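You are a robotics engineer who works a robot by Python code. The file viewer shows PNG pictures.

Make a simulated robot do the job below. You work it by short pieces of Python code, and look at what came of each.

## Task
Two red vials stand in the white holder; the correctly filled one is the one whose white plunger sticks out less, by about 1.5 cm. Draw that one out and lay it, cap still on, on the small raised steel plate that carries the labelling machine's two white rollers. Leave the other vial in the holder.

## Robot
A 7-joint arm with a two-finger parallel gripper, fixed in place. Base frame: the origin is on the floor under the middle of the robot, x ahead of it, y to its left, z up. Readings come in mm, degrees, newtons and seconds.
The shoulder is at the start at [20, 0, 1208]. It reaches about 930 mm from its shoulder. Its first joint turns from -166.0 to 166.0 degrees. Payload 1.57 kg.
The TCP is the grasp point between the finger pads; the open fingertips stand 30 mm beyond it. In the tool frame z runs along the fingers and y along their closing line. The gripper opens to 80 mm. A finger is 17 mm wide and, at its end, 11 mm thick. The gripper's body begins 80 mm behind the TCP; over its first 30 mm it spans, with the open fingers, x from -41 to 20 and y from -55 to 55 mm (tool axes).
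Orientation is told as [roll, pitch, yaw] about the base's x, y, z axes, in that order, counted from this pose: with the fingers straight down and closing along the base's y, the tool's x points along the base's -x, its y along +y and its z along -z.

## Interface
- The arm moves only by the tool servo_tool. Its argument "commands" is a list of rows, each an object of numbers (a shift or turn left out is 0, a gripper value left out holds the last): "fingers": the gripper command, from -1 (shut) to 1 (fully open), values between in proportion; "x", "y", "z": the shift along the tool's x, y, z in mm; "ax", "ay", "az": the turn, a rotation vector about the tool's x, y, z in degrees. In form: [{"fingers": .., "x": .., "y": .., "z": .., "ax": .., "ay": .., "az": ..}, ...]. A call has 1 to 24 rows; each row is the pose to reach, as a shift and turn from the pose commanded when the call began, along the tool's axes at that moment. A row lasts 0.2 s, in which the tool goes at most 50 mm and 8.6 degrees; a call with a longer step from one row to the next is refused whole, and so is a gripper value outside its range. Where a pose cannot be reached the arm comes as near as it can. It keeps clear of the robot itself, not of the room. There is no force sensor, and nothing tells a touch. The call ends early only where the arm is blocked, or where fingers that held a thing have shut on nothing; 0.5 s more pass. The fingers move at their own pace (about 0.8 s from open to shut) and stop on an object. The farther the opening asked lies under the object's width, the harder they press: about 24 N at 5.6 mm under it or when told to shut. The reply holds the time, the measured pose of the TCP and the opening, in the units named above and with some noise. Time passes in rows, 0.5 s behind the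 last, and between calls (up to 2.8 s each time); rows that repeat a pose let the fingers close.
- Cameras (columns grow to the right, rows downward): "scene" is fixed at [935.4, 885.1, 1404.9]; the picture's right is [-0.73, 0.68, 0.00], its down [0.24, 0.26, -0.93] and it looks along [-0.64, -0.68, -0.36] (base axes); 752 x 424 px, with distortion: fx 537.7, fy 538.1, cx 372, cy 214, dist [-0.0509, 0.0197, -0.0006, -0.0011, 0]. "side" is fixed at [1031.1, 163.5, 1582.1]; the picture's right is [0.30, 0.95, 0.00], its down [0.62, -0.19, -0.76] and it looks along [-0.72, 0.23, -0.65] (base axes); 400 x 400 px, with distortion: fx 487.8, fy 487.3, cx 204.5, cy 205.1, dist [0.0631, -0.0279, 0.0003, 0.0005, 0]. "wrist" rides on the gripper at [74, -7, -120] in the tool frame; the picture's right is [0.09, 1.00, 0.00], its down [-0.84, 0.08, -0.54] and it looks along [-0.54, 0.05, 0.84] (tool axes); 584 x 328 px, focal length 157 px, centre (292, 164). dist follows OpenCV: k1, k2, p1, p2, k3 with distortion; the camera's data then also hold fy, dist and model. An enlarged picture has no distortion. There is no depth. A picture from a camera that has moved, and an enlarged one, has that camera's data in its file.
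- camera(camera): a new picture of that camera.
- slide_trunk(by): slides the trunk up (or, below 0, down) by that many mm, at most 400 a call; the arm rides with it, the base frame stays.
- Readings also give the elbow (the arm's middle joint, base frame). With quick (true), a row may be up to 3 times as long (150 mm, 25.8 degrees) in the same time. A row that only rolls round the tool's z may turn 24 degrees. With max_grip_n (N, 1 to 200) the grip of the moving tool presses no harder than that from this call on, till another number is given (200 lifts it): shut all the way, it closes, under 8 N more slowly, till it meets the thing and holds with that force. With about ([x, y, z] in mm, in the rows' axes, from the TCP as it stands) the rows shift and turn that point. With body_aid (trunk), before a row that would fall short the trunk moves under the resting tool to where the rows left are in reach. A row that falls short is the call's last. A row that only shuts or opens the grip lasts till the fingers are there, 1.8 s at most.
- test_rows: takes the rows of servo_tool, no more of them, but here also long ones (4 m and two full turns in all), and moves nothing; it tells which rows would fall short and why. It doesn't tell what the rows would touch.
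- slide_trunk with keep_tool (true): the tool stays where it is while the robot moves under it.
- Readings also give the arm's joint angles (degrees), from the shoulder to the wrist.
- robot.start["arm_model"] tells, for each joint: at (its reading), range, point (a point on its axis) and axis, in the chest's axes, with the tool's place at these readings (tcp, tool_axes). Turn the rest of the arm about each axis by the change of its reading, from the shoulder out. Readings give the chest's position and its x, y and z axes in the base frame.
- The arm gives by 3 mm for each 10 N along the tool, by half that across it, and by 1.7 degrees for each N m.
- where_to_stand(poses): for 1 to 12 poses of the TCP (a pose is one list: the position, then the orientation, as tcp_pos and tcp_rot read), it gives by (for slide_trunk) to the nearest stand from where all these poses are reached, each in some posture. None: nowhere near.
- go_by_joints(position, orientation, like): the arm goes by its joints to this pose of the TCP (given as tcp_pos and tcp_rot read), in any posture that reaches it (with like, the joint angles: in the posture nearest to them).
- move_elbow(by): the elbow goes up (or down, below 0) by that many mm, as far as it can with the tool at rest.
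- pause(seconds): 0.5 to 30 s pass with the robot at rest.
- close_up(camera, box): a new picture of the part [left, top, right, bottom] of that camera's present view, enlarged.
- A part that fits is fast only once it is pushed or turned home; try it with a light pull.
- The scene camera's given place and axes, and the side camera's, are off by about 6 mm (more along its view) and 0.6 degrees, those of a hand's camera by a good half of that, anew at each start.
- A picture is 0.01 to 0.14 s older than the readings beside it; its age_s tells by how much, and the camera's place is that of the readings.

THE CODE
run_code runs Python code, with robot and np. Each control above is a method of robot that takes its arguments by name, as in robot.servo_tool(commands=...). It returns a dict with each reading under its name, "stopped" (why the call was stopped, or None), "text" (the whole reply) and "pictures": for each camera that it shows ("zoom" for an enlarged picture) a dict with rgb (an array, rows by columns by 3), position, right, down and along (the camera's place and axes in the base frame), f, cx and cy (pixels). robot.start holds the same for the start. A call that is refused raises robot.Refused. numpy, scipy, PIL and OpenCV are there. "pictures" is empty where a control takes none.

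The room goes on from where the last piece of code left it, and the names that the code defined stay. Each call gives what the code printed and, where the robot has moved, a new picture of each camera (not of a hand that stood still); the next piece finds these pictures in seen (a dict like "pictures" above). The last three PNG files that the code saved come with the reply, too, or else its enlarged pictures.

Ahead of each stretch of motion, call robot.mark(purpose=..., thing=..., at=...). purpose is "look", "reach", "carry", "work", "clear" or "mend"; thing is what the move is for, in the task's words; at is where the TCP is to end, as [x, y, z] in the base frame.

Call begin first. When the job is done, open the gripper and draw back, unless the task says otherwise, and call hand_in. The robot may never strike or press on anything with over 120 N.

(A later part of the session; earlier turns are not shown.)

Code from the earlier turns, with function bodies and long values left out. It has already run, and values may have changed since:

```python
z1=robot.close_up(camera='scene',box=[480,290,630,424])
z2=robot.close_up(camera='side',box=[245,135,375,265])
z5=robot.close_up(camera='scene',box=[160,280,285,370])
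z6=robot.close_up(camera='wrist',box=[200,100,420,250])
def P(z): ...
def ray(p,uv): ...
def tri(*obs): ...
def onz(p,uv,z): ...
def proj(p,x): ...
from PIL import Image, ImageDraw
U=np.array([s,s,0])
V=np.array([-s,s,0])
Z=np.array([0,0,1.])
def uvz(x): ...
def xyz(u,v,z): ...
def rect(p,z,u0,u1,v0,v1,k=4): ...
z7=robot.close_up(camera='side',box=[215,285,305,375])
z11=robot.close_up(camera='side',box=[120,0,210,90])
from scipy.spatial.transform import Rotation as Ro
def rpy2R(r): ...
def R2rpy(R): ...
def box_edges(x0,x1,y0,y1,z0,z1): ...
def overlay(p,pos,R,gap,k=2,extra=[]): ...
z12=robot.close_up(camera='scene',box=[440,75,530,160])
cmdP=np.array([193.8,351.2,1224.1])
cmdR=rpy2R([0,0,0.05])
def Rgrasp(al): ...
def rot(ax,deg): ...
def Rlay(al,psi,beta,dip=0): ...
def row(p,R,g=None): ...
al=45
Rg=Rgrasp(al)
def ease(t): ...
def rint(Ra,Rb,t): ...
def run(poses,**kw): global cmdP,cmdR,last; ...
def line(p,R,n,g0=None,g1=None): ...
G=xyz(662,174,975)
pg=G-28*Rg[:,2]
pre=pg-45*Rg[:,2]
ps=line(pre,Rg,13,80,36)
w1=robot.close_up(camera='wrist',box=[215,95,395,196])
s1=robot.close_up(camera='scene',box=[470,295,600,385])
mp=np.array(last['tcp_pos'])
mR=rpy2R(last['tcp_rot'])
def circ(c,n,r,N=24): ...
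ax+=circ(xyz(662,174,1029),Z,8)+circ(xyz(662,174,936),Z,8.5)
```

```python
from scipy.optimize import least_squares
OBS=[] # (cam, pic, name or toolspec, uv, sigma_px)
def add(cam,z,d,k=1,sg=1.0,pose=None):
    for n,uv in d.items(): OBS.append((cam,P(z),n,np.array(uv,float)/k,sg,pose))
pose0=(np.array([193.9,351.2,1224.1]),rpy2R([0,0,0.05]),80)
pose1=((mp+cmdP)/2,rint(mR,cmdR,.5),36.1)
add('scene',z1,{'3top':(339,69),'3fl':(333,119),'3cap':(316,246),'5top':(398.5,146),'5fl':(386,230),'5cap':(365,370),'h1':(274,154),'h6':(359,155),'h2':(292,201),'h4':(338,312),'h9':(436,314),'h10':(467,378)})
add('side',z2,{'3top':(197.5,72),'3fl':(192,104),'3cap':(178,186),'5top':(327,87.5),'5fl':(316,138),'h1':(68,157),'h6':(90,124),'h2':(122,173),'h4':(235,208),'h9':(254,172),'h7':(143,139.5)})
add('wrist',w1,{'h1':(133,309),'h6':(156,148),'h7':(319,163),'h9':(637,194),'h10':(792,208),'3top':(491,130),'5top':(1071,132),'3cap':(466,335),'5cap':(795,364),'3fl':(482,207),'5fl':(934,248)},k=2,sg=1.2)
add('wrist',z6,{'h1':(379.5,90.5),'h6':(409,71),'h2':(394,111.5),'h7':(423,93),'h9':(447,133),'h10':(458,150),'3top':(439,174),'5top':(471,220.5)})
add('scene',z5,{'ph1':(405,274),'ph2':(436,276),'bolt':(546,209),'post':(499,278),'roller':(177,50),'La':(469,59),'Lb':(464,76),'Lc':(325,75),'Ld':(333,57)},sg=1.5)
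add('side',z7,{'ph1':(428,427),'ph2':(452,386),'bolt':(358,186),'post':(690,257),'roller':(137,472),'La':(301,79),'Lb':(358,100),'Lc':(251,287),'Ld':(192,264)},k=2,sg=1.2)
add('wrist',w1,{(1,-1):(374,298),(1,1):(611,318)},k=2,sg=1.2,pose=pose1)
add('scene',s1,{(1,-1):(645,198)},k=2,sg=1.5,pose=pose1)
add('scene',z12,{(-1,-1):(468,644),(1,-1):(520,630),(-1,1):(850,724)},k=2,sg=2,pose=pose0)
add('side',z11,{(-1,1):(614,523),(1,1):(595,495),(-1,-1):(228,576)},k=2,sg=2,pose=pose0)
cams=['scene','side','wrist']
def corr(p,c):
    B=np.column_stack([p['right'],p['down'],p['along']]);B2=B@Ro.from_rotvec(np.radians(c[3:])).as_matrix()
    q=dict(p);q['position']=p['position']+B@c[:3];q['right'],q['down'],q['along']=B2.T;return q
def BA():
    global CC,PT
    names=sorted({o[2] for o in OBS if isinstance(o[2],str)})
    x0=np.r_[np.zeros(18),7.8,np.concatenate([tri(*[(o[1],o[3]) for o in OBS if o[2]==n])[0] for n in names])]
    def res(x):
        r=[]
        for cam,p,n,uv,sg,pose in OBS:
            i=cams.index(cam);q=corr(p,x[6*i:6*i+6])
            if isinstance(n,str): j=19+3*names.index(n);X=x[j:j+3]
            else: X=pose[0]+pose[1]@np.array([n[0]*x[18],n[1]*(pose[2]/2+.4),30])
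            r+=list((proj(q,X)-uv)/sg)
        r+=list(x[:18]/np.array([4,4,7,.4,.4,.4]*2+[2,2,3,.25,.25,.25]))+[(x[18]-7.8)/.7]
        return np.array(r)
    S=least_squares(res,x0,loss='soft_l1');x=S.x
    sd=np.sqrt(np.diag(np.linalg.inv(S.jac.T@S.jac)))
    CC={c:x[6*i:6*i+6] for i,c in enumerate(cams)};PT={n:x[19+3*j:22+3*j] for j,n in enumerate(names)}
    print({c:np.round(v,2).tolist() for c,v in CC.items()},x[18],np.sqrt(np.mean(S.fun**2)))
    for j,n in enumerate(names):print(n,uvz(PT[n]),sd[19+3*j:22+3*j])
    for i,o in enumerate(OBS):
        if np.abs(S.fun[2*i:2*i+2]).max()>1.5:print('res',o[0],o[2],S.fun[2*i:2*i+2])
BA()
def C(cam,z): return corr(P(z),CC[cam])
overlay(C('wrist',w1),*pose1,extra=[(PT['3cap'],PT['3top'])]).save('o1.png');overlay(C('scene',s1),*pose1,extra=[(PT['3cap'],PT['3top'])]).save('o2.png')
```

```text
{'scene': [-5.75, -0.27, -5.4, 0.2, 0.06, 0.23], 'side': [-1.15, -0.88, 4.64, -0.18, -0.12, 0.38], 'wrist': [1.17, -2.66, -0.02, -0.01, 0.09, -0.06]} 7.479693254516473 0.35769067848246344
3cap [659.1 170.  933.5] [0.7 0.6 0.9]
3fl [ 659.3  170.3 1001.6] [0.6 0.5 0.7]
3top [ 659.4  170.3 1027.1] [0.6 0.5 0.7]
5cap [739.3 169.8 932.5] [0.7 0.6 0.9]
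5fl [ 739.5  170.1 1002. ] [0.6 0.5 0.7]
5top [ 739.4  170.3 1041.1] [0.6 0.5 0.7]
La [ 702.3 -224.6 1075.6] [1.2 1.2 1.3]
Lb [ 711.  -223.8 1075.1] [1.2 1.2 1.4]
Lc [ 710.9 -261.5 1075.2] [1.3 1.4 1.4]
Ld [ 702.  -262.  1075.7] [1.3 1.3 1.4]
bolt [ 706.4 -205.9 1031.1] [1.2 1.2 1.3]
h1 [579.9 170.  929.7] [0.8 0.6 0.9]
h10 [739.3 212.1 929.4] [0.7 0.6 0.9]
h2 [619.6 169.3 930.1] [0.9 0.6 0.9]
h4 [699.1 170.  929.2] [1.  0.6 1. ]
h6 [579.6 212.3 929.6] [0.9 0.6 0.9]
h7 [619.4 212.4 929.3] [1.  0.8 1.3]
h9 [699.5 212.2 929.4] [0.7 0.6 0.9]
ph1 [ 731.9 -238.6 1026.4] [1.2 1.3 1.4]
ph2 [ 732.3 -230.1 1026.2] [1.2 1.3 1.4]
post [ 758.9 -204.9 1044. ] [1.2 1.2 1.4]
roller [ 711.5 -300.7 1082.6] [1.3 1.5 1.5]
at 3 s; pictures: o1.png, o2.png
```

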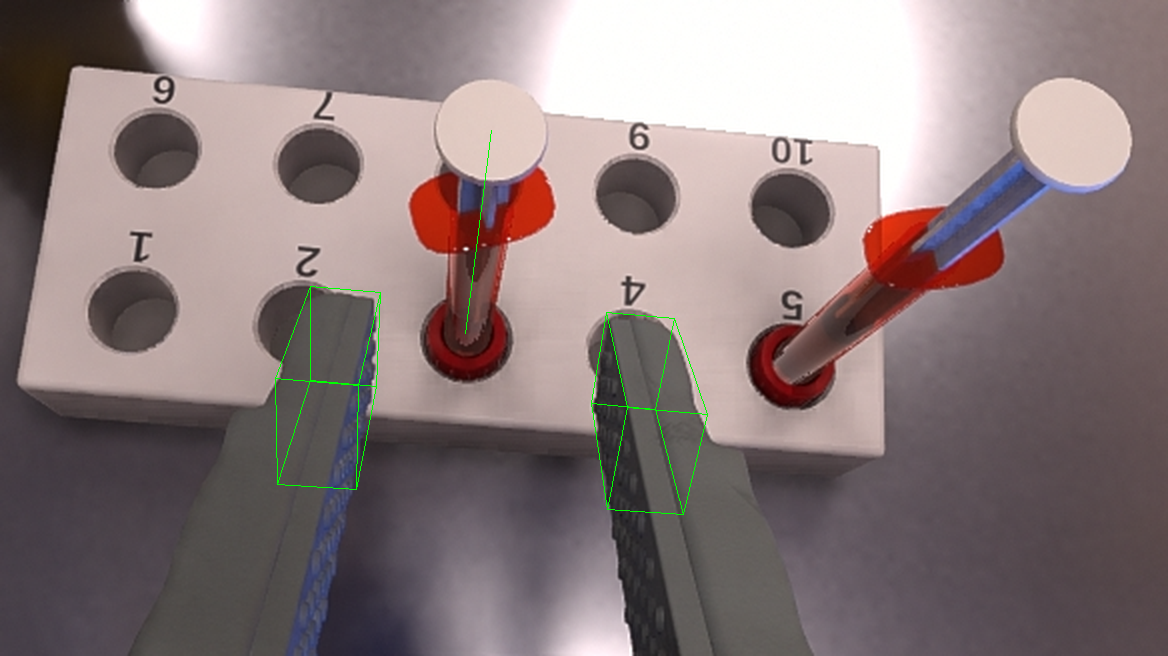

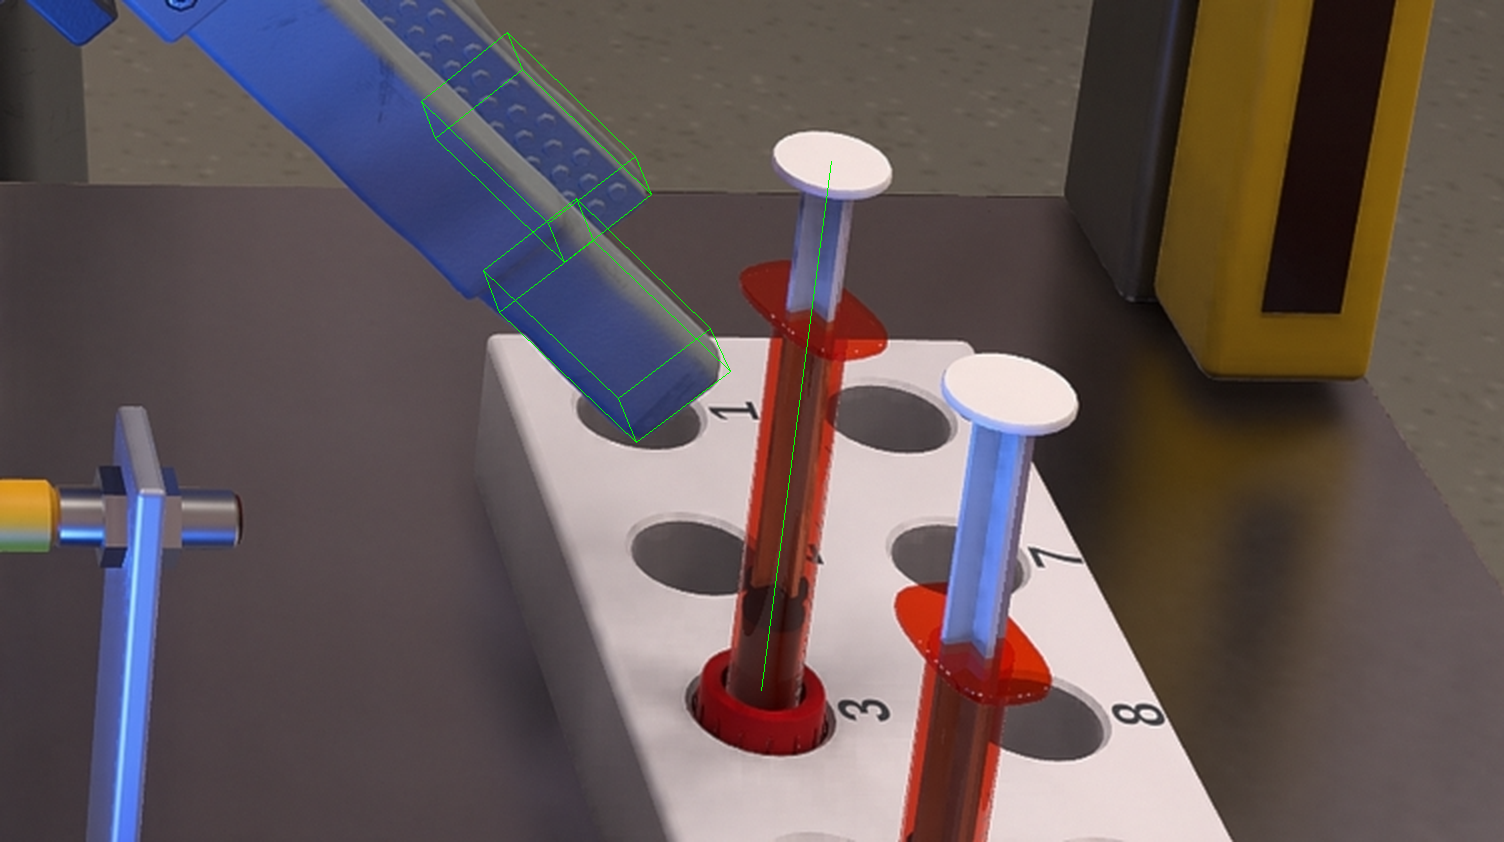

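```python
G=xyz(659.3,170.2,975.5);pg=G-28.5*Rg[:,2]
ps=line(pg,Rg,5,36,26)+[(pg,Rg,0)]
robot.mark(purpose='reach',thing='the correctly filled red vial',at=[float(a) for a in pg])
run(ps,max_grip_n=15)
w2=robot.close_up(camera='wrist',box=[215,60,375,190])
s2=robot.close_up(camera='scene',box=[480,300,605,390])
mp=np.array(last['tcp_pos']);mR=rpy2R(last['tcp_rot'])
pose2=((mp+cmdP)/2,rint(mR,cmdR,.5),last['finger_gap'])
overlay(C('wrist',w2),*pose2,extra=[(PT['3cap'],PT['3top'])]).save('o1.png');overlay(C('scene',s2),*pose2,extra=[(PT['3cap'],PT['3top'])]).save('o2.png')
```

```text
clock: 6.0
tcp_pos: [361.6, 571.9, 995.6]
tcp_rot: [-0.1, 45.2, -45.2]
finger_gap: 9.6
joint angles: [-39.8, 67.6, 12.2, 57.2, 39.0, 62.5, 68.9]
elbow: [282.5, 226.0, 1314.6]
joints allow a turn about the tool's z of: [110.0, -270.0]
trunk travel left (down, up): [-388.0, 92.0]
chest position: [-0.3, -0.9, 1207.7]
chest axes: [[1.0, 0.0, 0.0], [0.0, 1.0, 0.0], [0.0, 0.0, 1.0]]
cmd [360.1 572.3 995.7] [  0.  45. -45.]
at 6 s; pictures: scene, wrist, side, o1.png, o2.png
```

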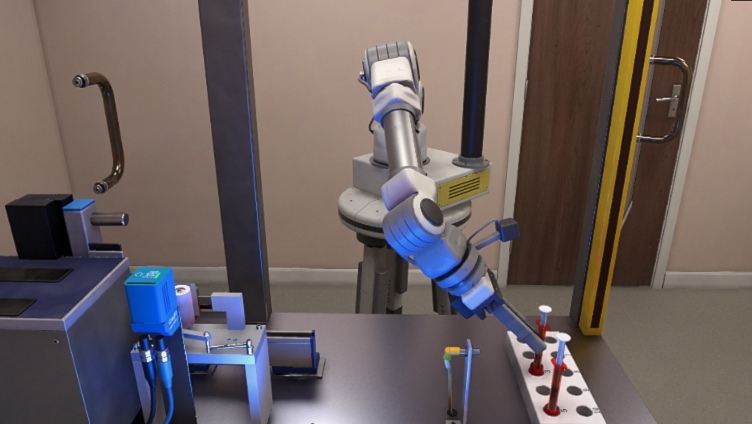

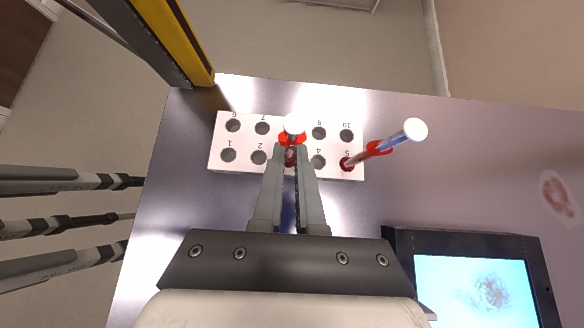

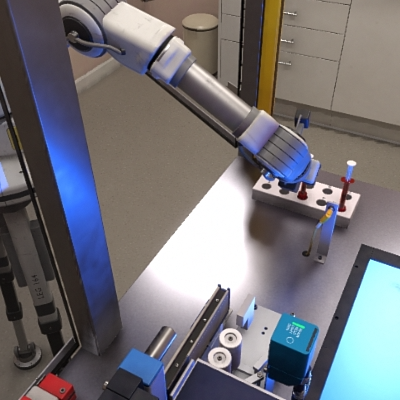

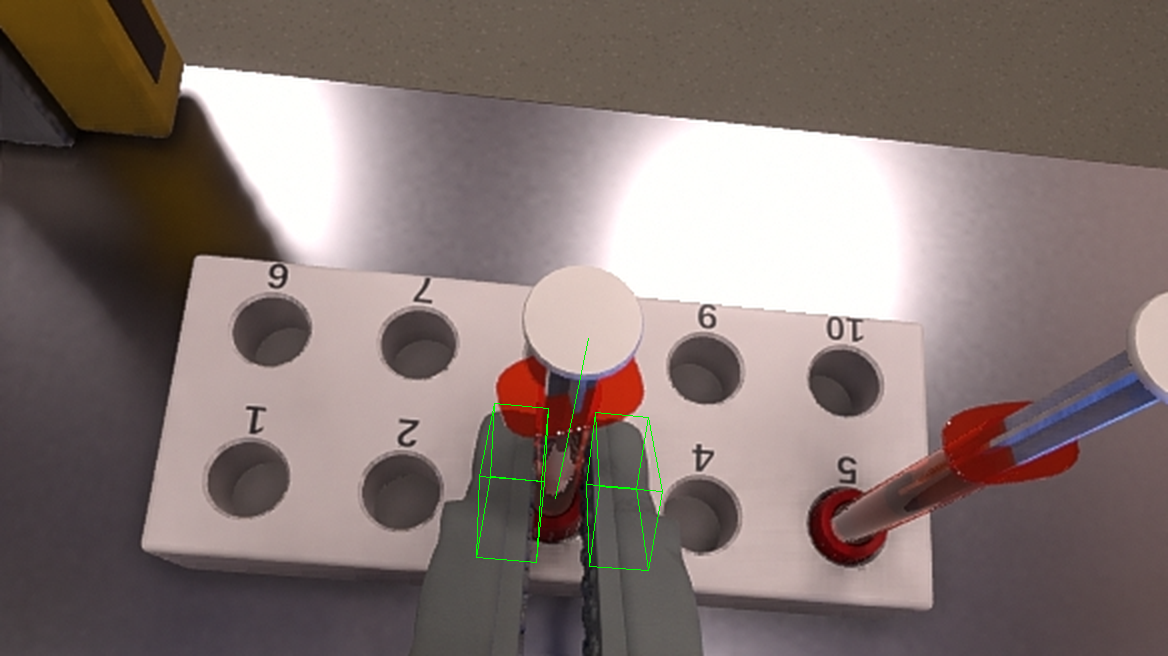

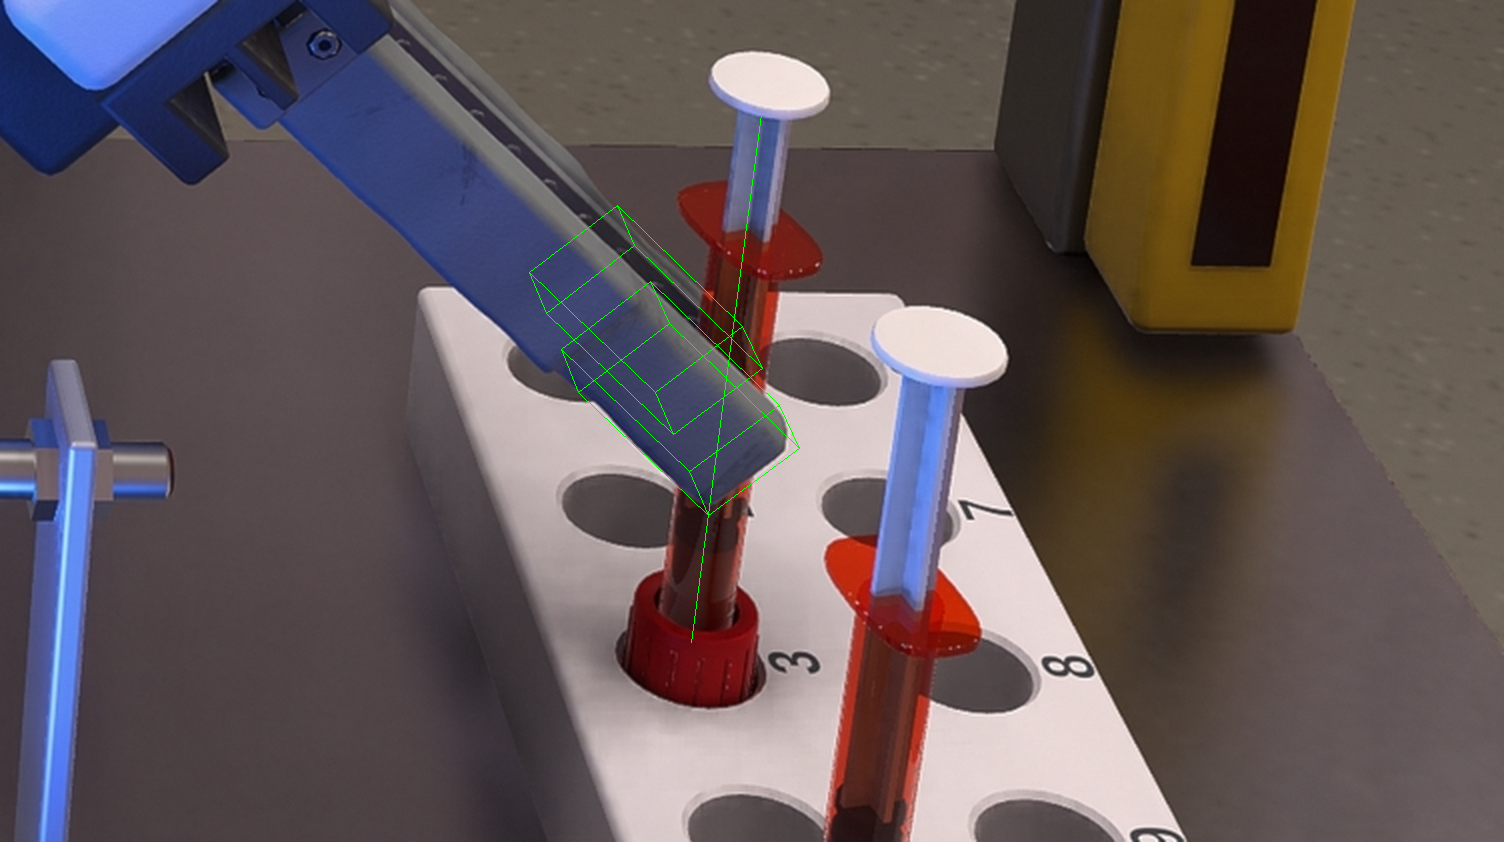

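```python
s3=robot.close_up(camera='scene',box=[480,300,605,390])
w3=robot.close_up(camera='wrist',box=[243,112,340,172])
d3=robot.close_up(camera='side',box=[275,145,340,210])
def big(z,n,k=2):
    a=P(z)['rgb'];Image.fromarray(a).resize((a.shape[1]*k,a.shape[0]*k),Image.LANCZOS).save(n)
big(s3,'a.png');big(w3,'b.png');big(d3,'c.png')
for n,a,b in [('top',(770,83),(583,321)),('fl',(750,230),(570,396))]:
    x,e=tri((C('scene',s2),np.array(a)/2),(C('wrist',w2),np.array(b)/2));print(n,uvz(x),e)
for z in (w2,w3): print(P(z)['position'])
print(seen['wrist']['position'],cmdP+cmdR@[74,-7,-120])
```

```text
top [ 658.2  170.9 1031.7] [0.3, 0.3]
fl [ 658.2  170.3 1006.5] [0.8, 0.8]
[ 378.6  543.7 1132.2]
[ 378.6  543.7 1132.2]
[ 378.6  543.7 1132.2] [ 378.1  544.3 1132.8]
at 6 s; pictures: a.png, b.png, c.png
```

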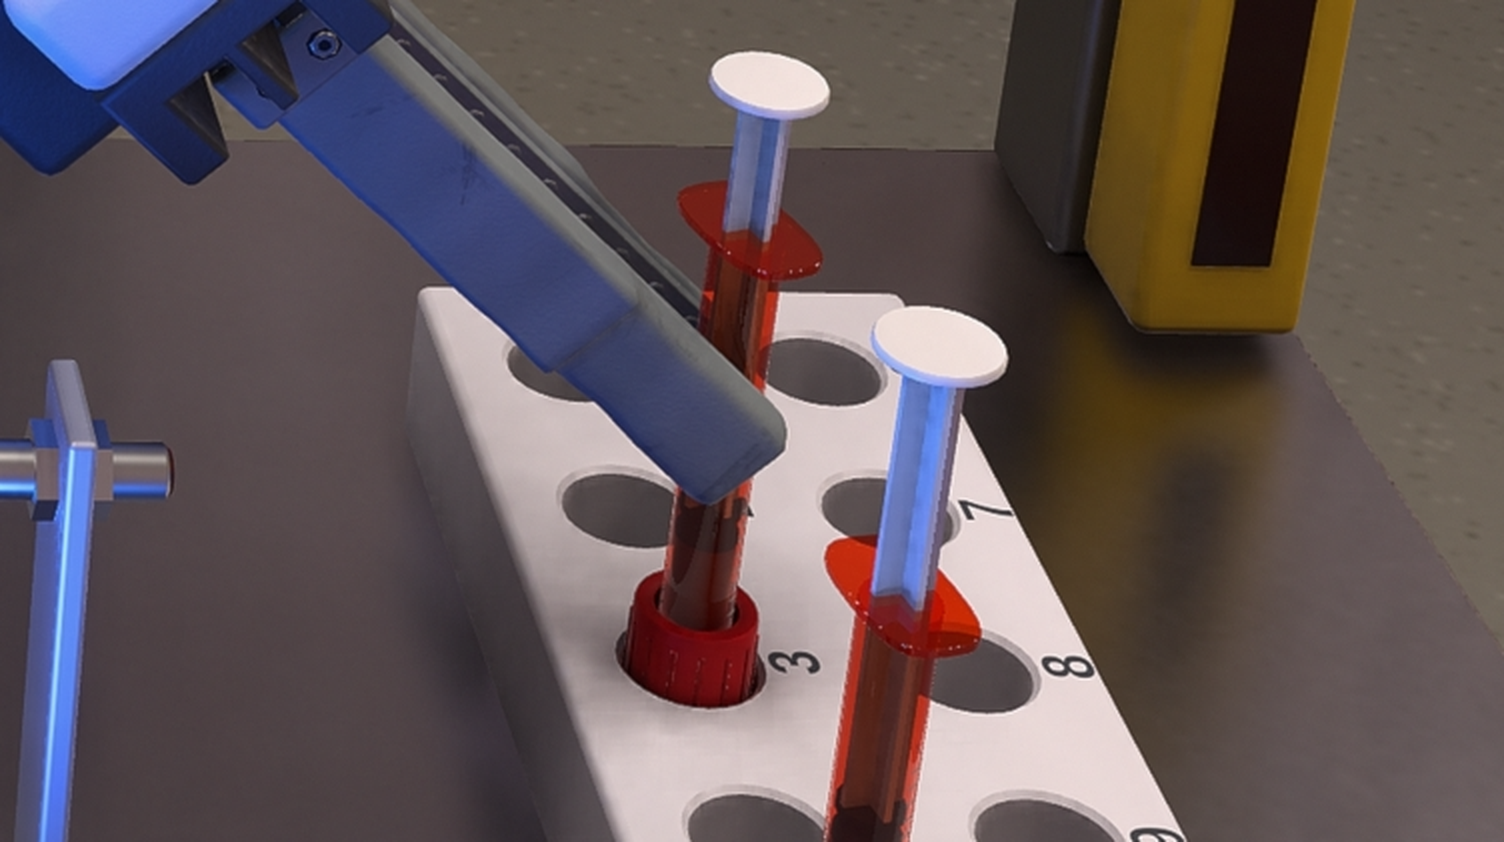

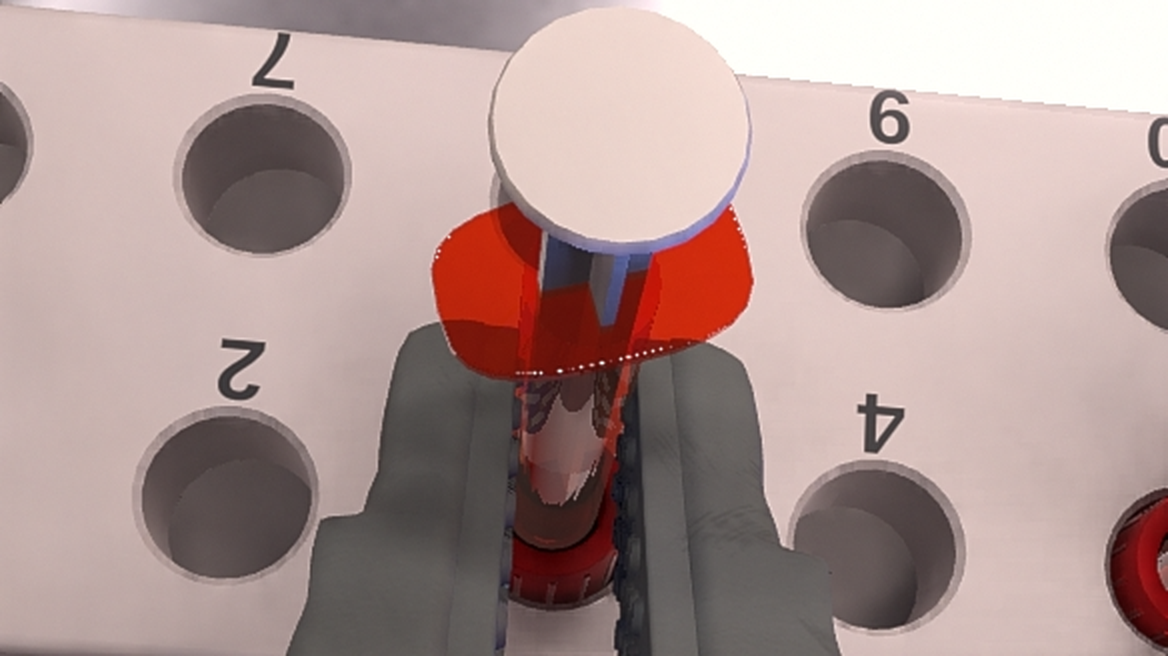

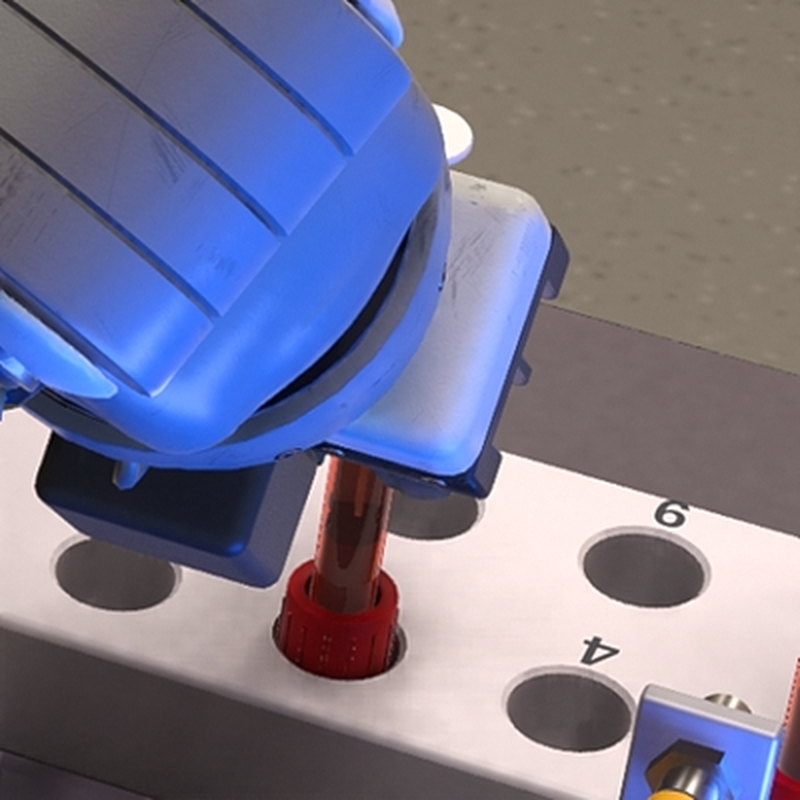

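```python
pu=pg+45*Z
robot.mark(purpose='carry',thing='the correctly filled red vial',at=[float(a) for a in pu])
run(line(pu,Rg,6))
s4=robot.close_up(camera='scene',box=[480,270,610,385])
w4=robot.close_up(camera='wrist',box=[243,112,340,172])
d4=robot.close_up(camera='side',box=[275,125,350,210])
big(s4,'a.png');big(w4,'b.png');big(d4,'c.png')
```

```text
clock: 7.7
tcp_pos: [359.5, 572.7, 1041.5]
tcp_rot: [-0.1, 45.2, -45.2]
finger_gap: 9.6
joint angles: [-39.8, 63.1, 12.0, 58.0, 38.6, 65.0, 71.8]
elbow: [272.9, 220.7, 1344.5]
joints allow a turn about the tool's z of: [110.0, -280.0]
trunk travel left (down, up): [-388.0, 92.0]
chest position: [-0.3, -0.9, 1207.7]
chest axes: [[1.0, 0.0, 0.0], [0.0, 1.0, 0.0], [0.0, 0.0, 1.0]]
cmd [ 360.1  572.3 1040.7] [  0.  45. -45.]
at 8 s; pictures: scene, wrist, side, a.png, b.png, c.png
```

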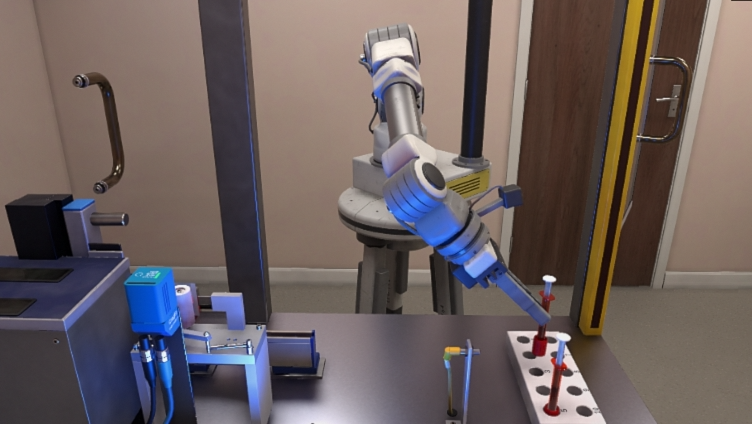

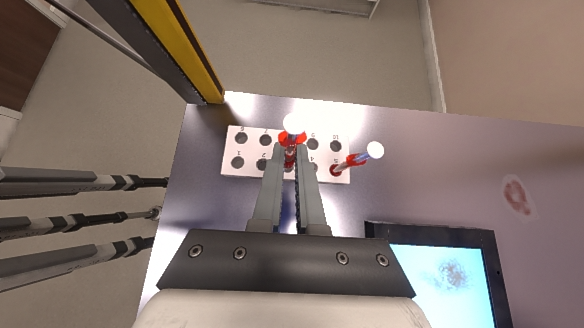

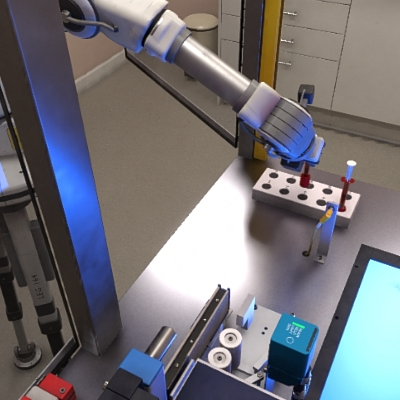

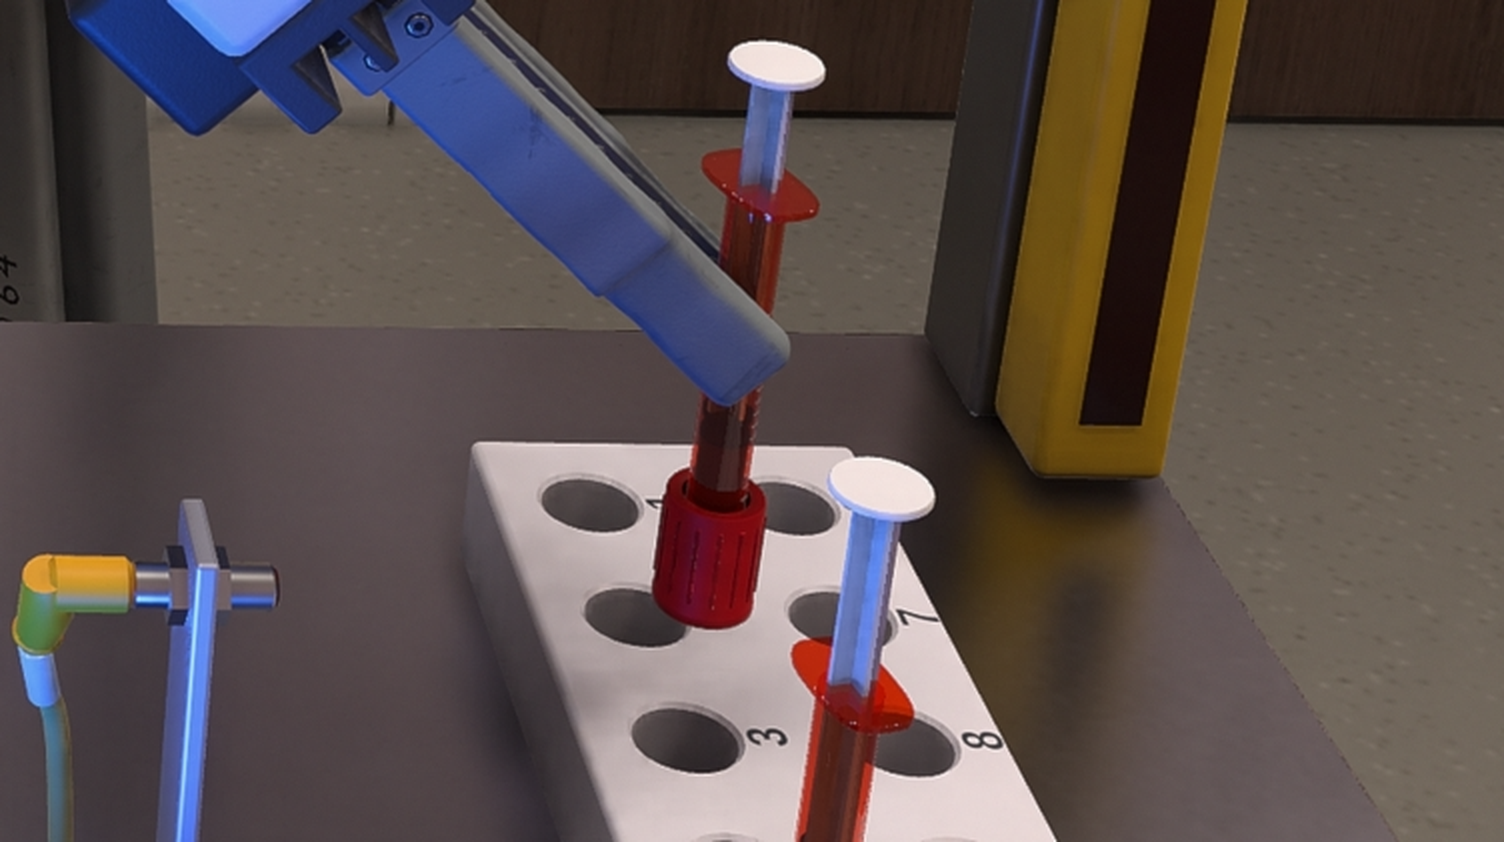

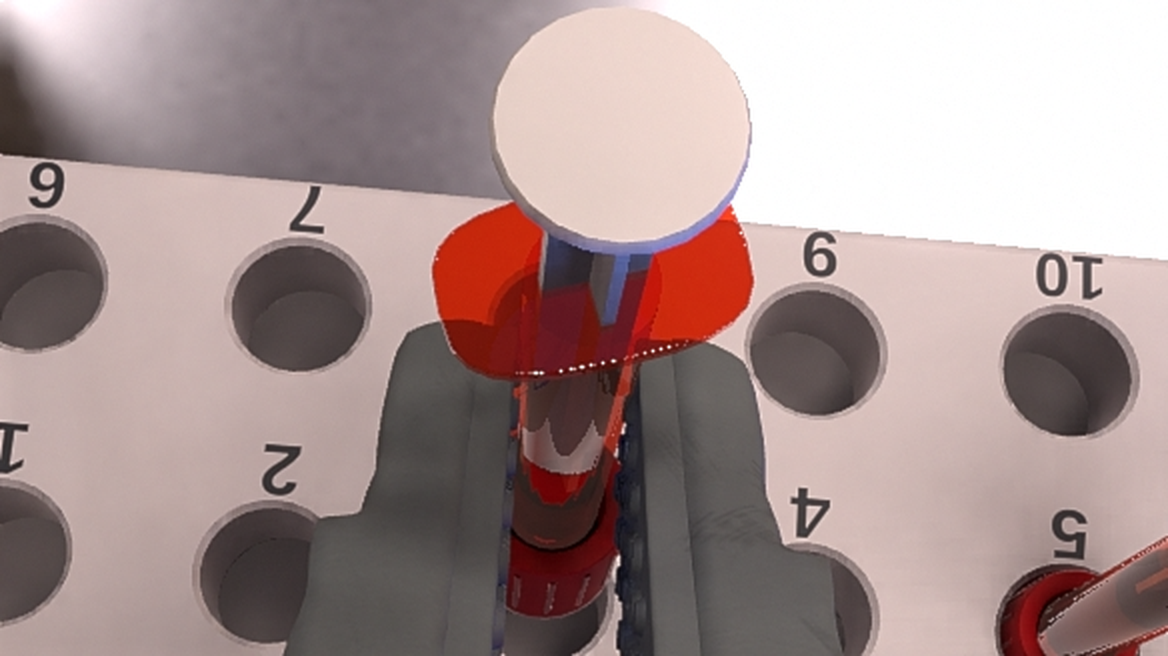

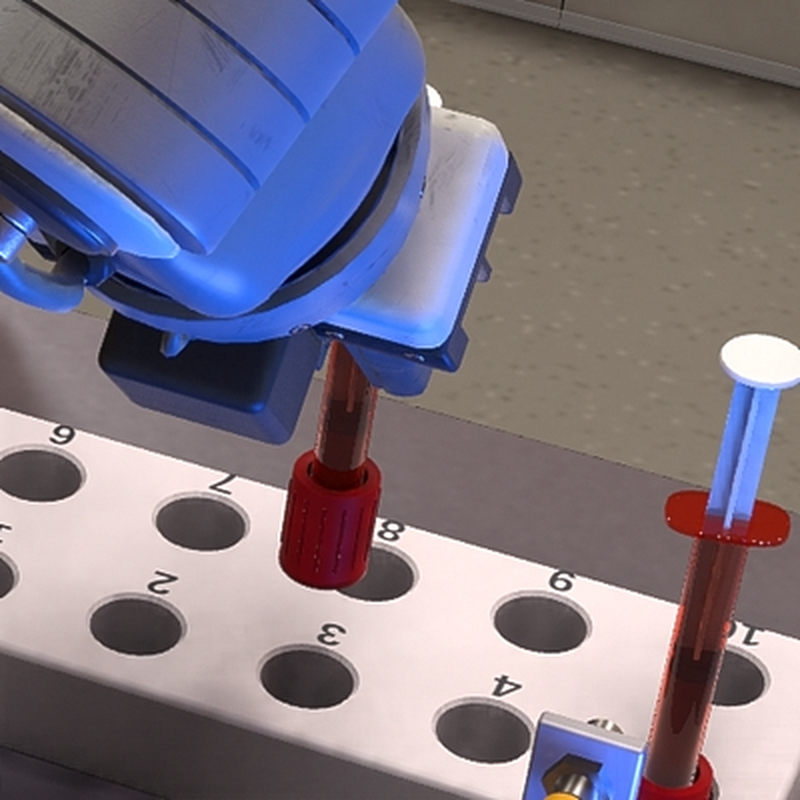

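```python
mp=np.array(last['tcp_pos']);mR=rpy2R(last['tcp_rot'])
pose3=((mp*2+cmdP)/3,rint(mR,cmdR,.3),last['finger_gap'])
H={}
for n,obs in [('captop',[('scene',s4,(717,491)),('side',d4,(337,474))]),('capend',[('scene',s4,(704,602)),('side',d4,(322,561))]),('top',[('scene',s4,(777,63)),('wrist',w4,(621,124))]),('fl',[('scene',s4,(760,185)),('wrist',w4,(593,278))])]:
    x,e=tri(*[(C(c,z),np.array(a)/2) for c,z,a in obs]);H[n]=pose3[1].T@(x-pose3[0]);print(n,uvz(x),e,H[n])
print(uvz(pose3[0]+pose3[1]@[0,0,30]))
zp=1026.2
for n,a in [('far right',(579,208)),('near right',(523,349)),('near left',(211,344)),('far left',(250,203)),('post base',(504,338)),('pin base',(313,333)),('Lbase1',(404,231)),('Lbase2',(477,232))]:
    print(n,uvz(onz(C('scene',z5),a,zp)))
for n,a,z in [('edge1',(380,178),zp),('edge2',(590,264),zp),('lev1',(228,688),zp+5),('lev2',(335,724),zp+5),('lev3',(198,736),zp+5),('lev1',(228,688),zp),('arm1',(335,720),zp+21),('arm2',(472,563),zp+21),('arm3',(380,750),zp+21),('rolleredge',(240,480),1082)]:
    print(n,uvz(onz(C('side',z7),np.array(a)/2,z)))
for n,a in [('arm end top a',(326,250)),('arm end top b',(308,265)),('arm top far',(196,228)),('arm top near',(194,247))]:
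    print(n,[uvz(onz(C('scene',z5),a,zp+h)) for h in (18,21,24)])
```

```text
captop [658.6 170.1 985.7] [0.4, 0.4] [-25.5  -0.6  53.1]
capend [658.4 170.7 961. ] [0.2, 0.2] [-42.6  -0.8  70.9]
top [ 657.4  171.8 1077.2] [0.2, 0.2] [ 40.5  -1.9 -10.3]
fl [ 657.3  171.6 1051.8] [0.1, 0.1] [22.3 -1.9  7.5]
[ 659.2  171.8 1020.1]
far right [ 698.  -198.9 1026.2]
near right [ 764.  -199.  1026.2]
near left [ 764.1 -279.9 1026.2]
far left [ 697.9 -292.6 1026.2]
post base [ 759.5 -205.  1026.2]
pin base [ 758.6 -255.1 1026.2]
Lbase1 [ 710.9 -244.9 1026.2]
Lbase2 [ 710.8 -224.5 1026.2]
edge1 [ 707.7 -199.3 1026.2]
edge2 [ 742.8 -199.7 1026.2]
lev1 [ 724.4 -294.7 1031.2]
lev2 [ 739.9 -293.  1031.2]
lev3 [ 723.7 -303.4 1031.2]
lev1 [ 723.3 -291.8 1026.2]
arm1 [ 742.6 -301.7 1047.2]
arm2 [ 750.  -270.5 1047.2]
arm3 [ 749.8 -303.  1047.2]
rolleredge [ 723.9 -295.1 1082. ]
arm end top a [array([ 747.7, -253.2, 1044.2]), array([ 752.2, -251.4, 1047.2]), array([ 756.7, -249.6, 1050.2])]
arm end top b [array([ 754.7, -255.7, 1044.2]), array([ 759.1, -253.9, 1047.2]), array([ 763.6, -252.1, 1050.2])]
arm top far [array([ 738.4, -290.9, 1044.2]), array([ 743. , -288.8, 1047.2]), array([ 747.6, -286.7, 1050.2])]
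arm top near [array([ 747.3, -288.2, 1044.2]), array([ 751.8, -286.1, 1047.2]), array([ 756.3, -284.1, 1050.2])]
at 8 s; pictures: none, as the robot has not moved
```

```python
TIP=np.array([0,0,30.])
Rl=Rlay(45,1.5,6.5)
B=[cmdP+cmdR@TIP,xyz(659,160,1105),xyz(715,-115,1135),xyz(728,-205,1067)]
ps=[];n=18
for i in range(1,n+1):
    t=ease(i/n);g=(1-t)**3*B[0]+3*(1-t)**2*t*B[1]+3*(1-t)*t*t*B[2]+t**3*B[3]
    R=rint(cmdR,Rl,ease(min(1,i/(n-1))));ps.append((g-R@TIP,R,None))
pp,pR=cmdP,cmdR
for p,R,_ in ps:
    print(uvz(p+R@TIP),'cap',uvz(p+R@H['capend']),'cam',uvz(p+R@[74,-7,-120]),round(np.linalg.norm(p-225*R[:,2]-[20,-1,1208])),round(np.linalg.norm(p-pp)),round(np.degrees(Ro.from_matrix(pR.T@R).magnitude()),1));pp,pR=p,R
print(robot.test_rows(commands=[row(*q) for q in ps]+[row(xyz(732.5,-228,1035)-Rl@TIP,Rl)])['text'])
```

```text
[ 659.3  170.9 1021.7] cap [658.6 168.7 962.7] cam [ 652.1  119.6 1180.9] 646 3 0.9
[ 659.5  169.2 1028. ] cap [658.9 164.4 969.2] cam [ 651.7  125.1 1189.3] 645 7 2.5
[ 660.1  164.6 1037.5] cap [659.8 155.7 979.1] cam [ 651.4  131.8 1201.4] 645 11 4.0
[ 661.7  155.3 1049.1] cap [661.7 141.2 991.7] cam [ 651.8  137.4 1215.2] 647 15 5.2
[ 664.5  139.8 1061.6] cap [ 664.9  119.6 1006.1] cam [ 653.3  139.8 1228.7] 651 19 6.2
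[ 668.7  117.1 1074. ] cap [ 669.4   90.4 1021.4] cam [ 656.2  137.4 1239.7] 656 24 7.0
[ 674.3   87.6 1085.3] cap [ 675.3   54.2 1036.5] cam [ 660.5  129.3 1246.8] 663 29 7.5
[ 681.1   52.1 1094.4] cap [ 682.3   12.5 1050.7] cam [ 666.1  115.5 1248.6] 670 33 7.8
[ 688.7   12.7 1100.8] cap [ 690.   -32.6 1063. ] cam [ 672.7   96.7 1244.7] 676 37 7.9
[ 696.5  -28.4 1104. ] cap [ 697.9  -78.5 1072.7] cam [ 679.7   74.5 1235. ] 681 38 7.8
[ 704.1  -68.6 1104. ] cap [ 705.5 -122.3 1079.4] cam [ 686.8   50.6 1220.3] 684 37 7.5
[ 710.9 -105.5 1100.9] cap [ 712.2 -161.8 1083. ] cam [ 693.4   26.9 1201.8] 686 35 7.0
[ 716.7 -137.3 1095.3] cap [ 717.8 -195.2 1083.6] cam [ 699.2    5.2 1181.3] 687 30 6.2
[ 721.2 -163.  1088.1] cap [ 722.2 -221.7 1081.7] cam [ 703.7  -13.2 1160.8] 688 25 5.2
[ 724.4 -182.1 1080.5] cap [ 725.2 -241.1 1078.1] cam [ 707.1  -27.6 1142.6] 689 20 4.0
[ 726.5 -195.1 1073.7] cap [ 727.2 -254.2 1073.9] cam [ 709.3  -38.  1128.7] 690 14 2.5
[ 727.6 -202.5 1068.8] cap [ 728.3 -261.6 1070. ] cam [ 710.5  -44.6 1121.4] 690 9 0.9
[ 728. -205. 1067.] cap [ 728.6 -264.  1068.2] cam [ 710.8  -47.  1119.6] 691 3 0.0
every row is in reach
at 8 s; pictures: scene, wrist, side
```

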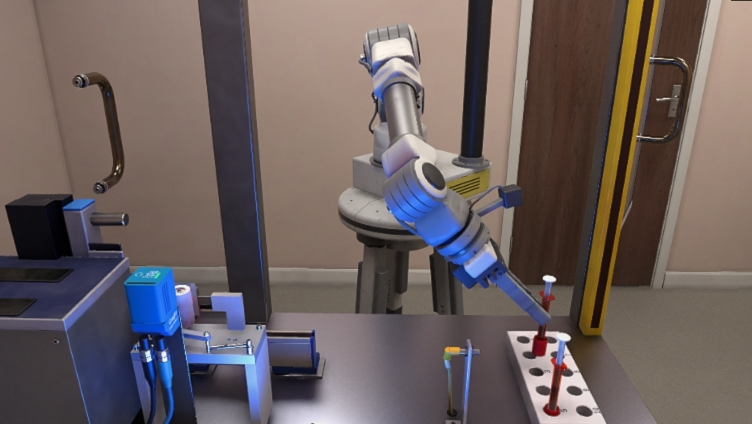

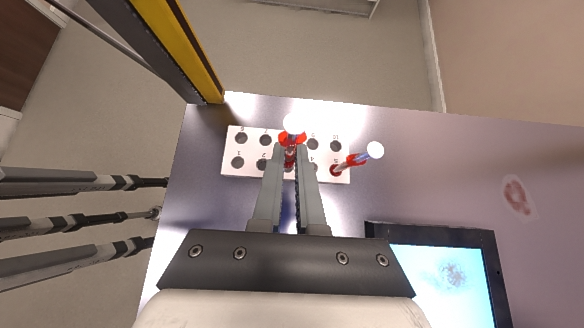

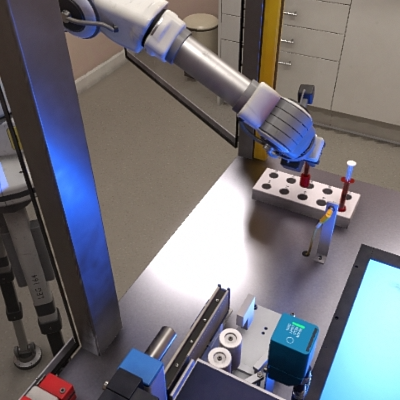

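```python
B[3]=xyz(731,-205,1066);B[2]=xyz(720,-115,1135)
ps=[]
for i in range(1,n+1):
    t=ease(i/n);g=(1-t)**3*B[0]+3*(1-t)**2*t*B[1]+3*(1-t)*t*t*B[2]+t**3*B[3]
    R=rint(cmdR,Rl,ease(min(1,i/(n-1))));ps.append((g-R@TIP,R,None))
robot.mark(purpose='carry',thing='the correctly filled red vial, to the raised steel plate',at=[float(a) for a in xyz(732.5,-228,1035)-Rl@TIP])
run(ps)
s5=robot.close_up(camera='scene',box=[160,270,310,365])
w5=robot.close_up(camera='wrist',box=[212,85,372,195])
d5=robot.close_up(camera='side',box=[215,270,315,370])
big(s5,'a.png');big(w5,'b.png');big(d5,'c.png')
```

```text
clock: 11.7
tcp_pos: [644.4, 385.4, 1087.5]
tcp_rot: [9.1, -44.7, -49.8]
finger_gap: 9.6
joint angles: [-52.3, 73.9, -32.6, 31.5, -14.5, 70.1, 94.7]
elbow: [247.7, 267.3, 1279.7]
joints allow a turn about the tool's z of: [80.0, -270.0]
trunk travel left (down, up): [-388.0, 92.0]
chest position: [-0.2, -0.9, 1207.7]
chest axes: [[1.0, 0.0, -0.0001], [0.0, 1.0, 0.0], [0.0001, 0.0, 1.0]]
cmd [ 644.8  384.8 1087.1] [  9.2 -44.6 -50. ]
at 12 s; pictures: scene, wrist, side, a.png, b.png, c.png
```

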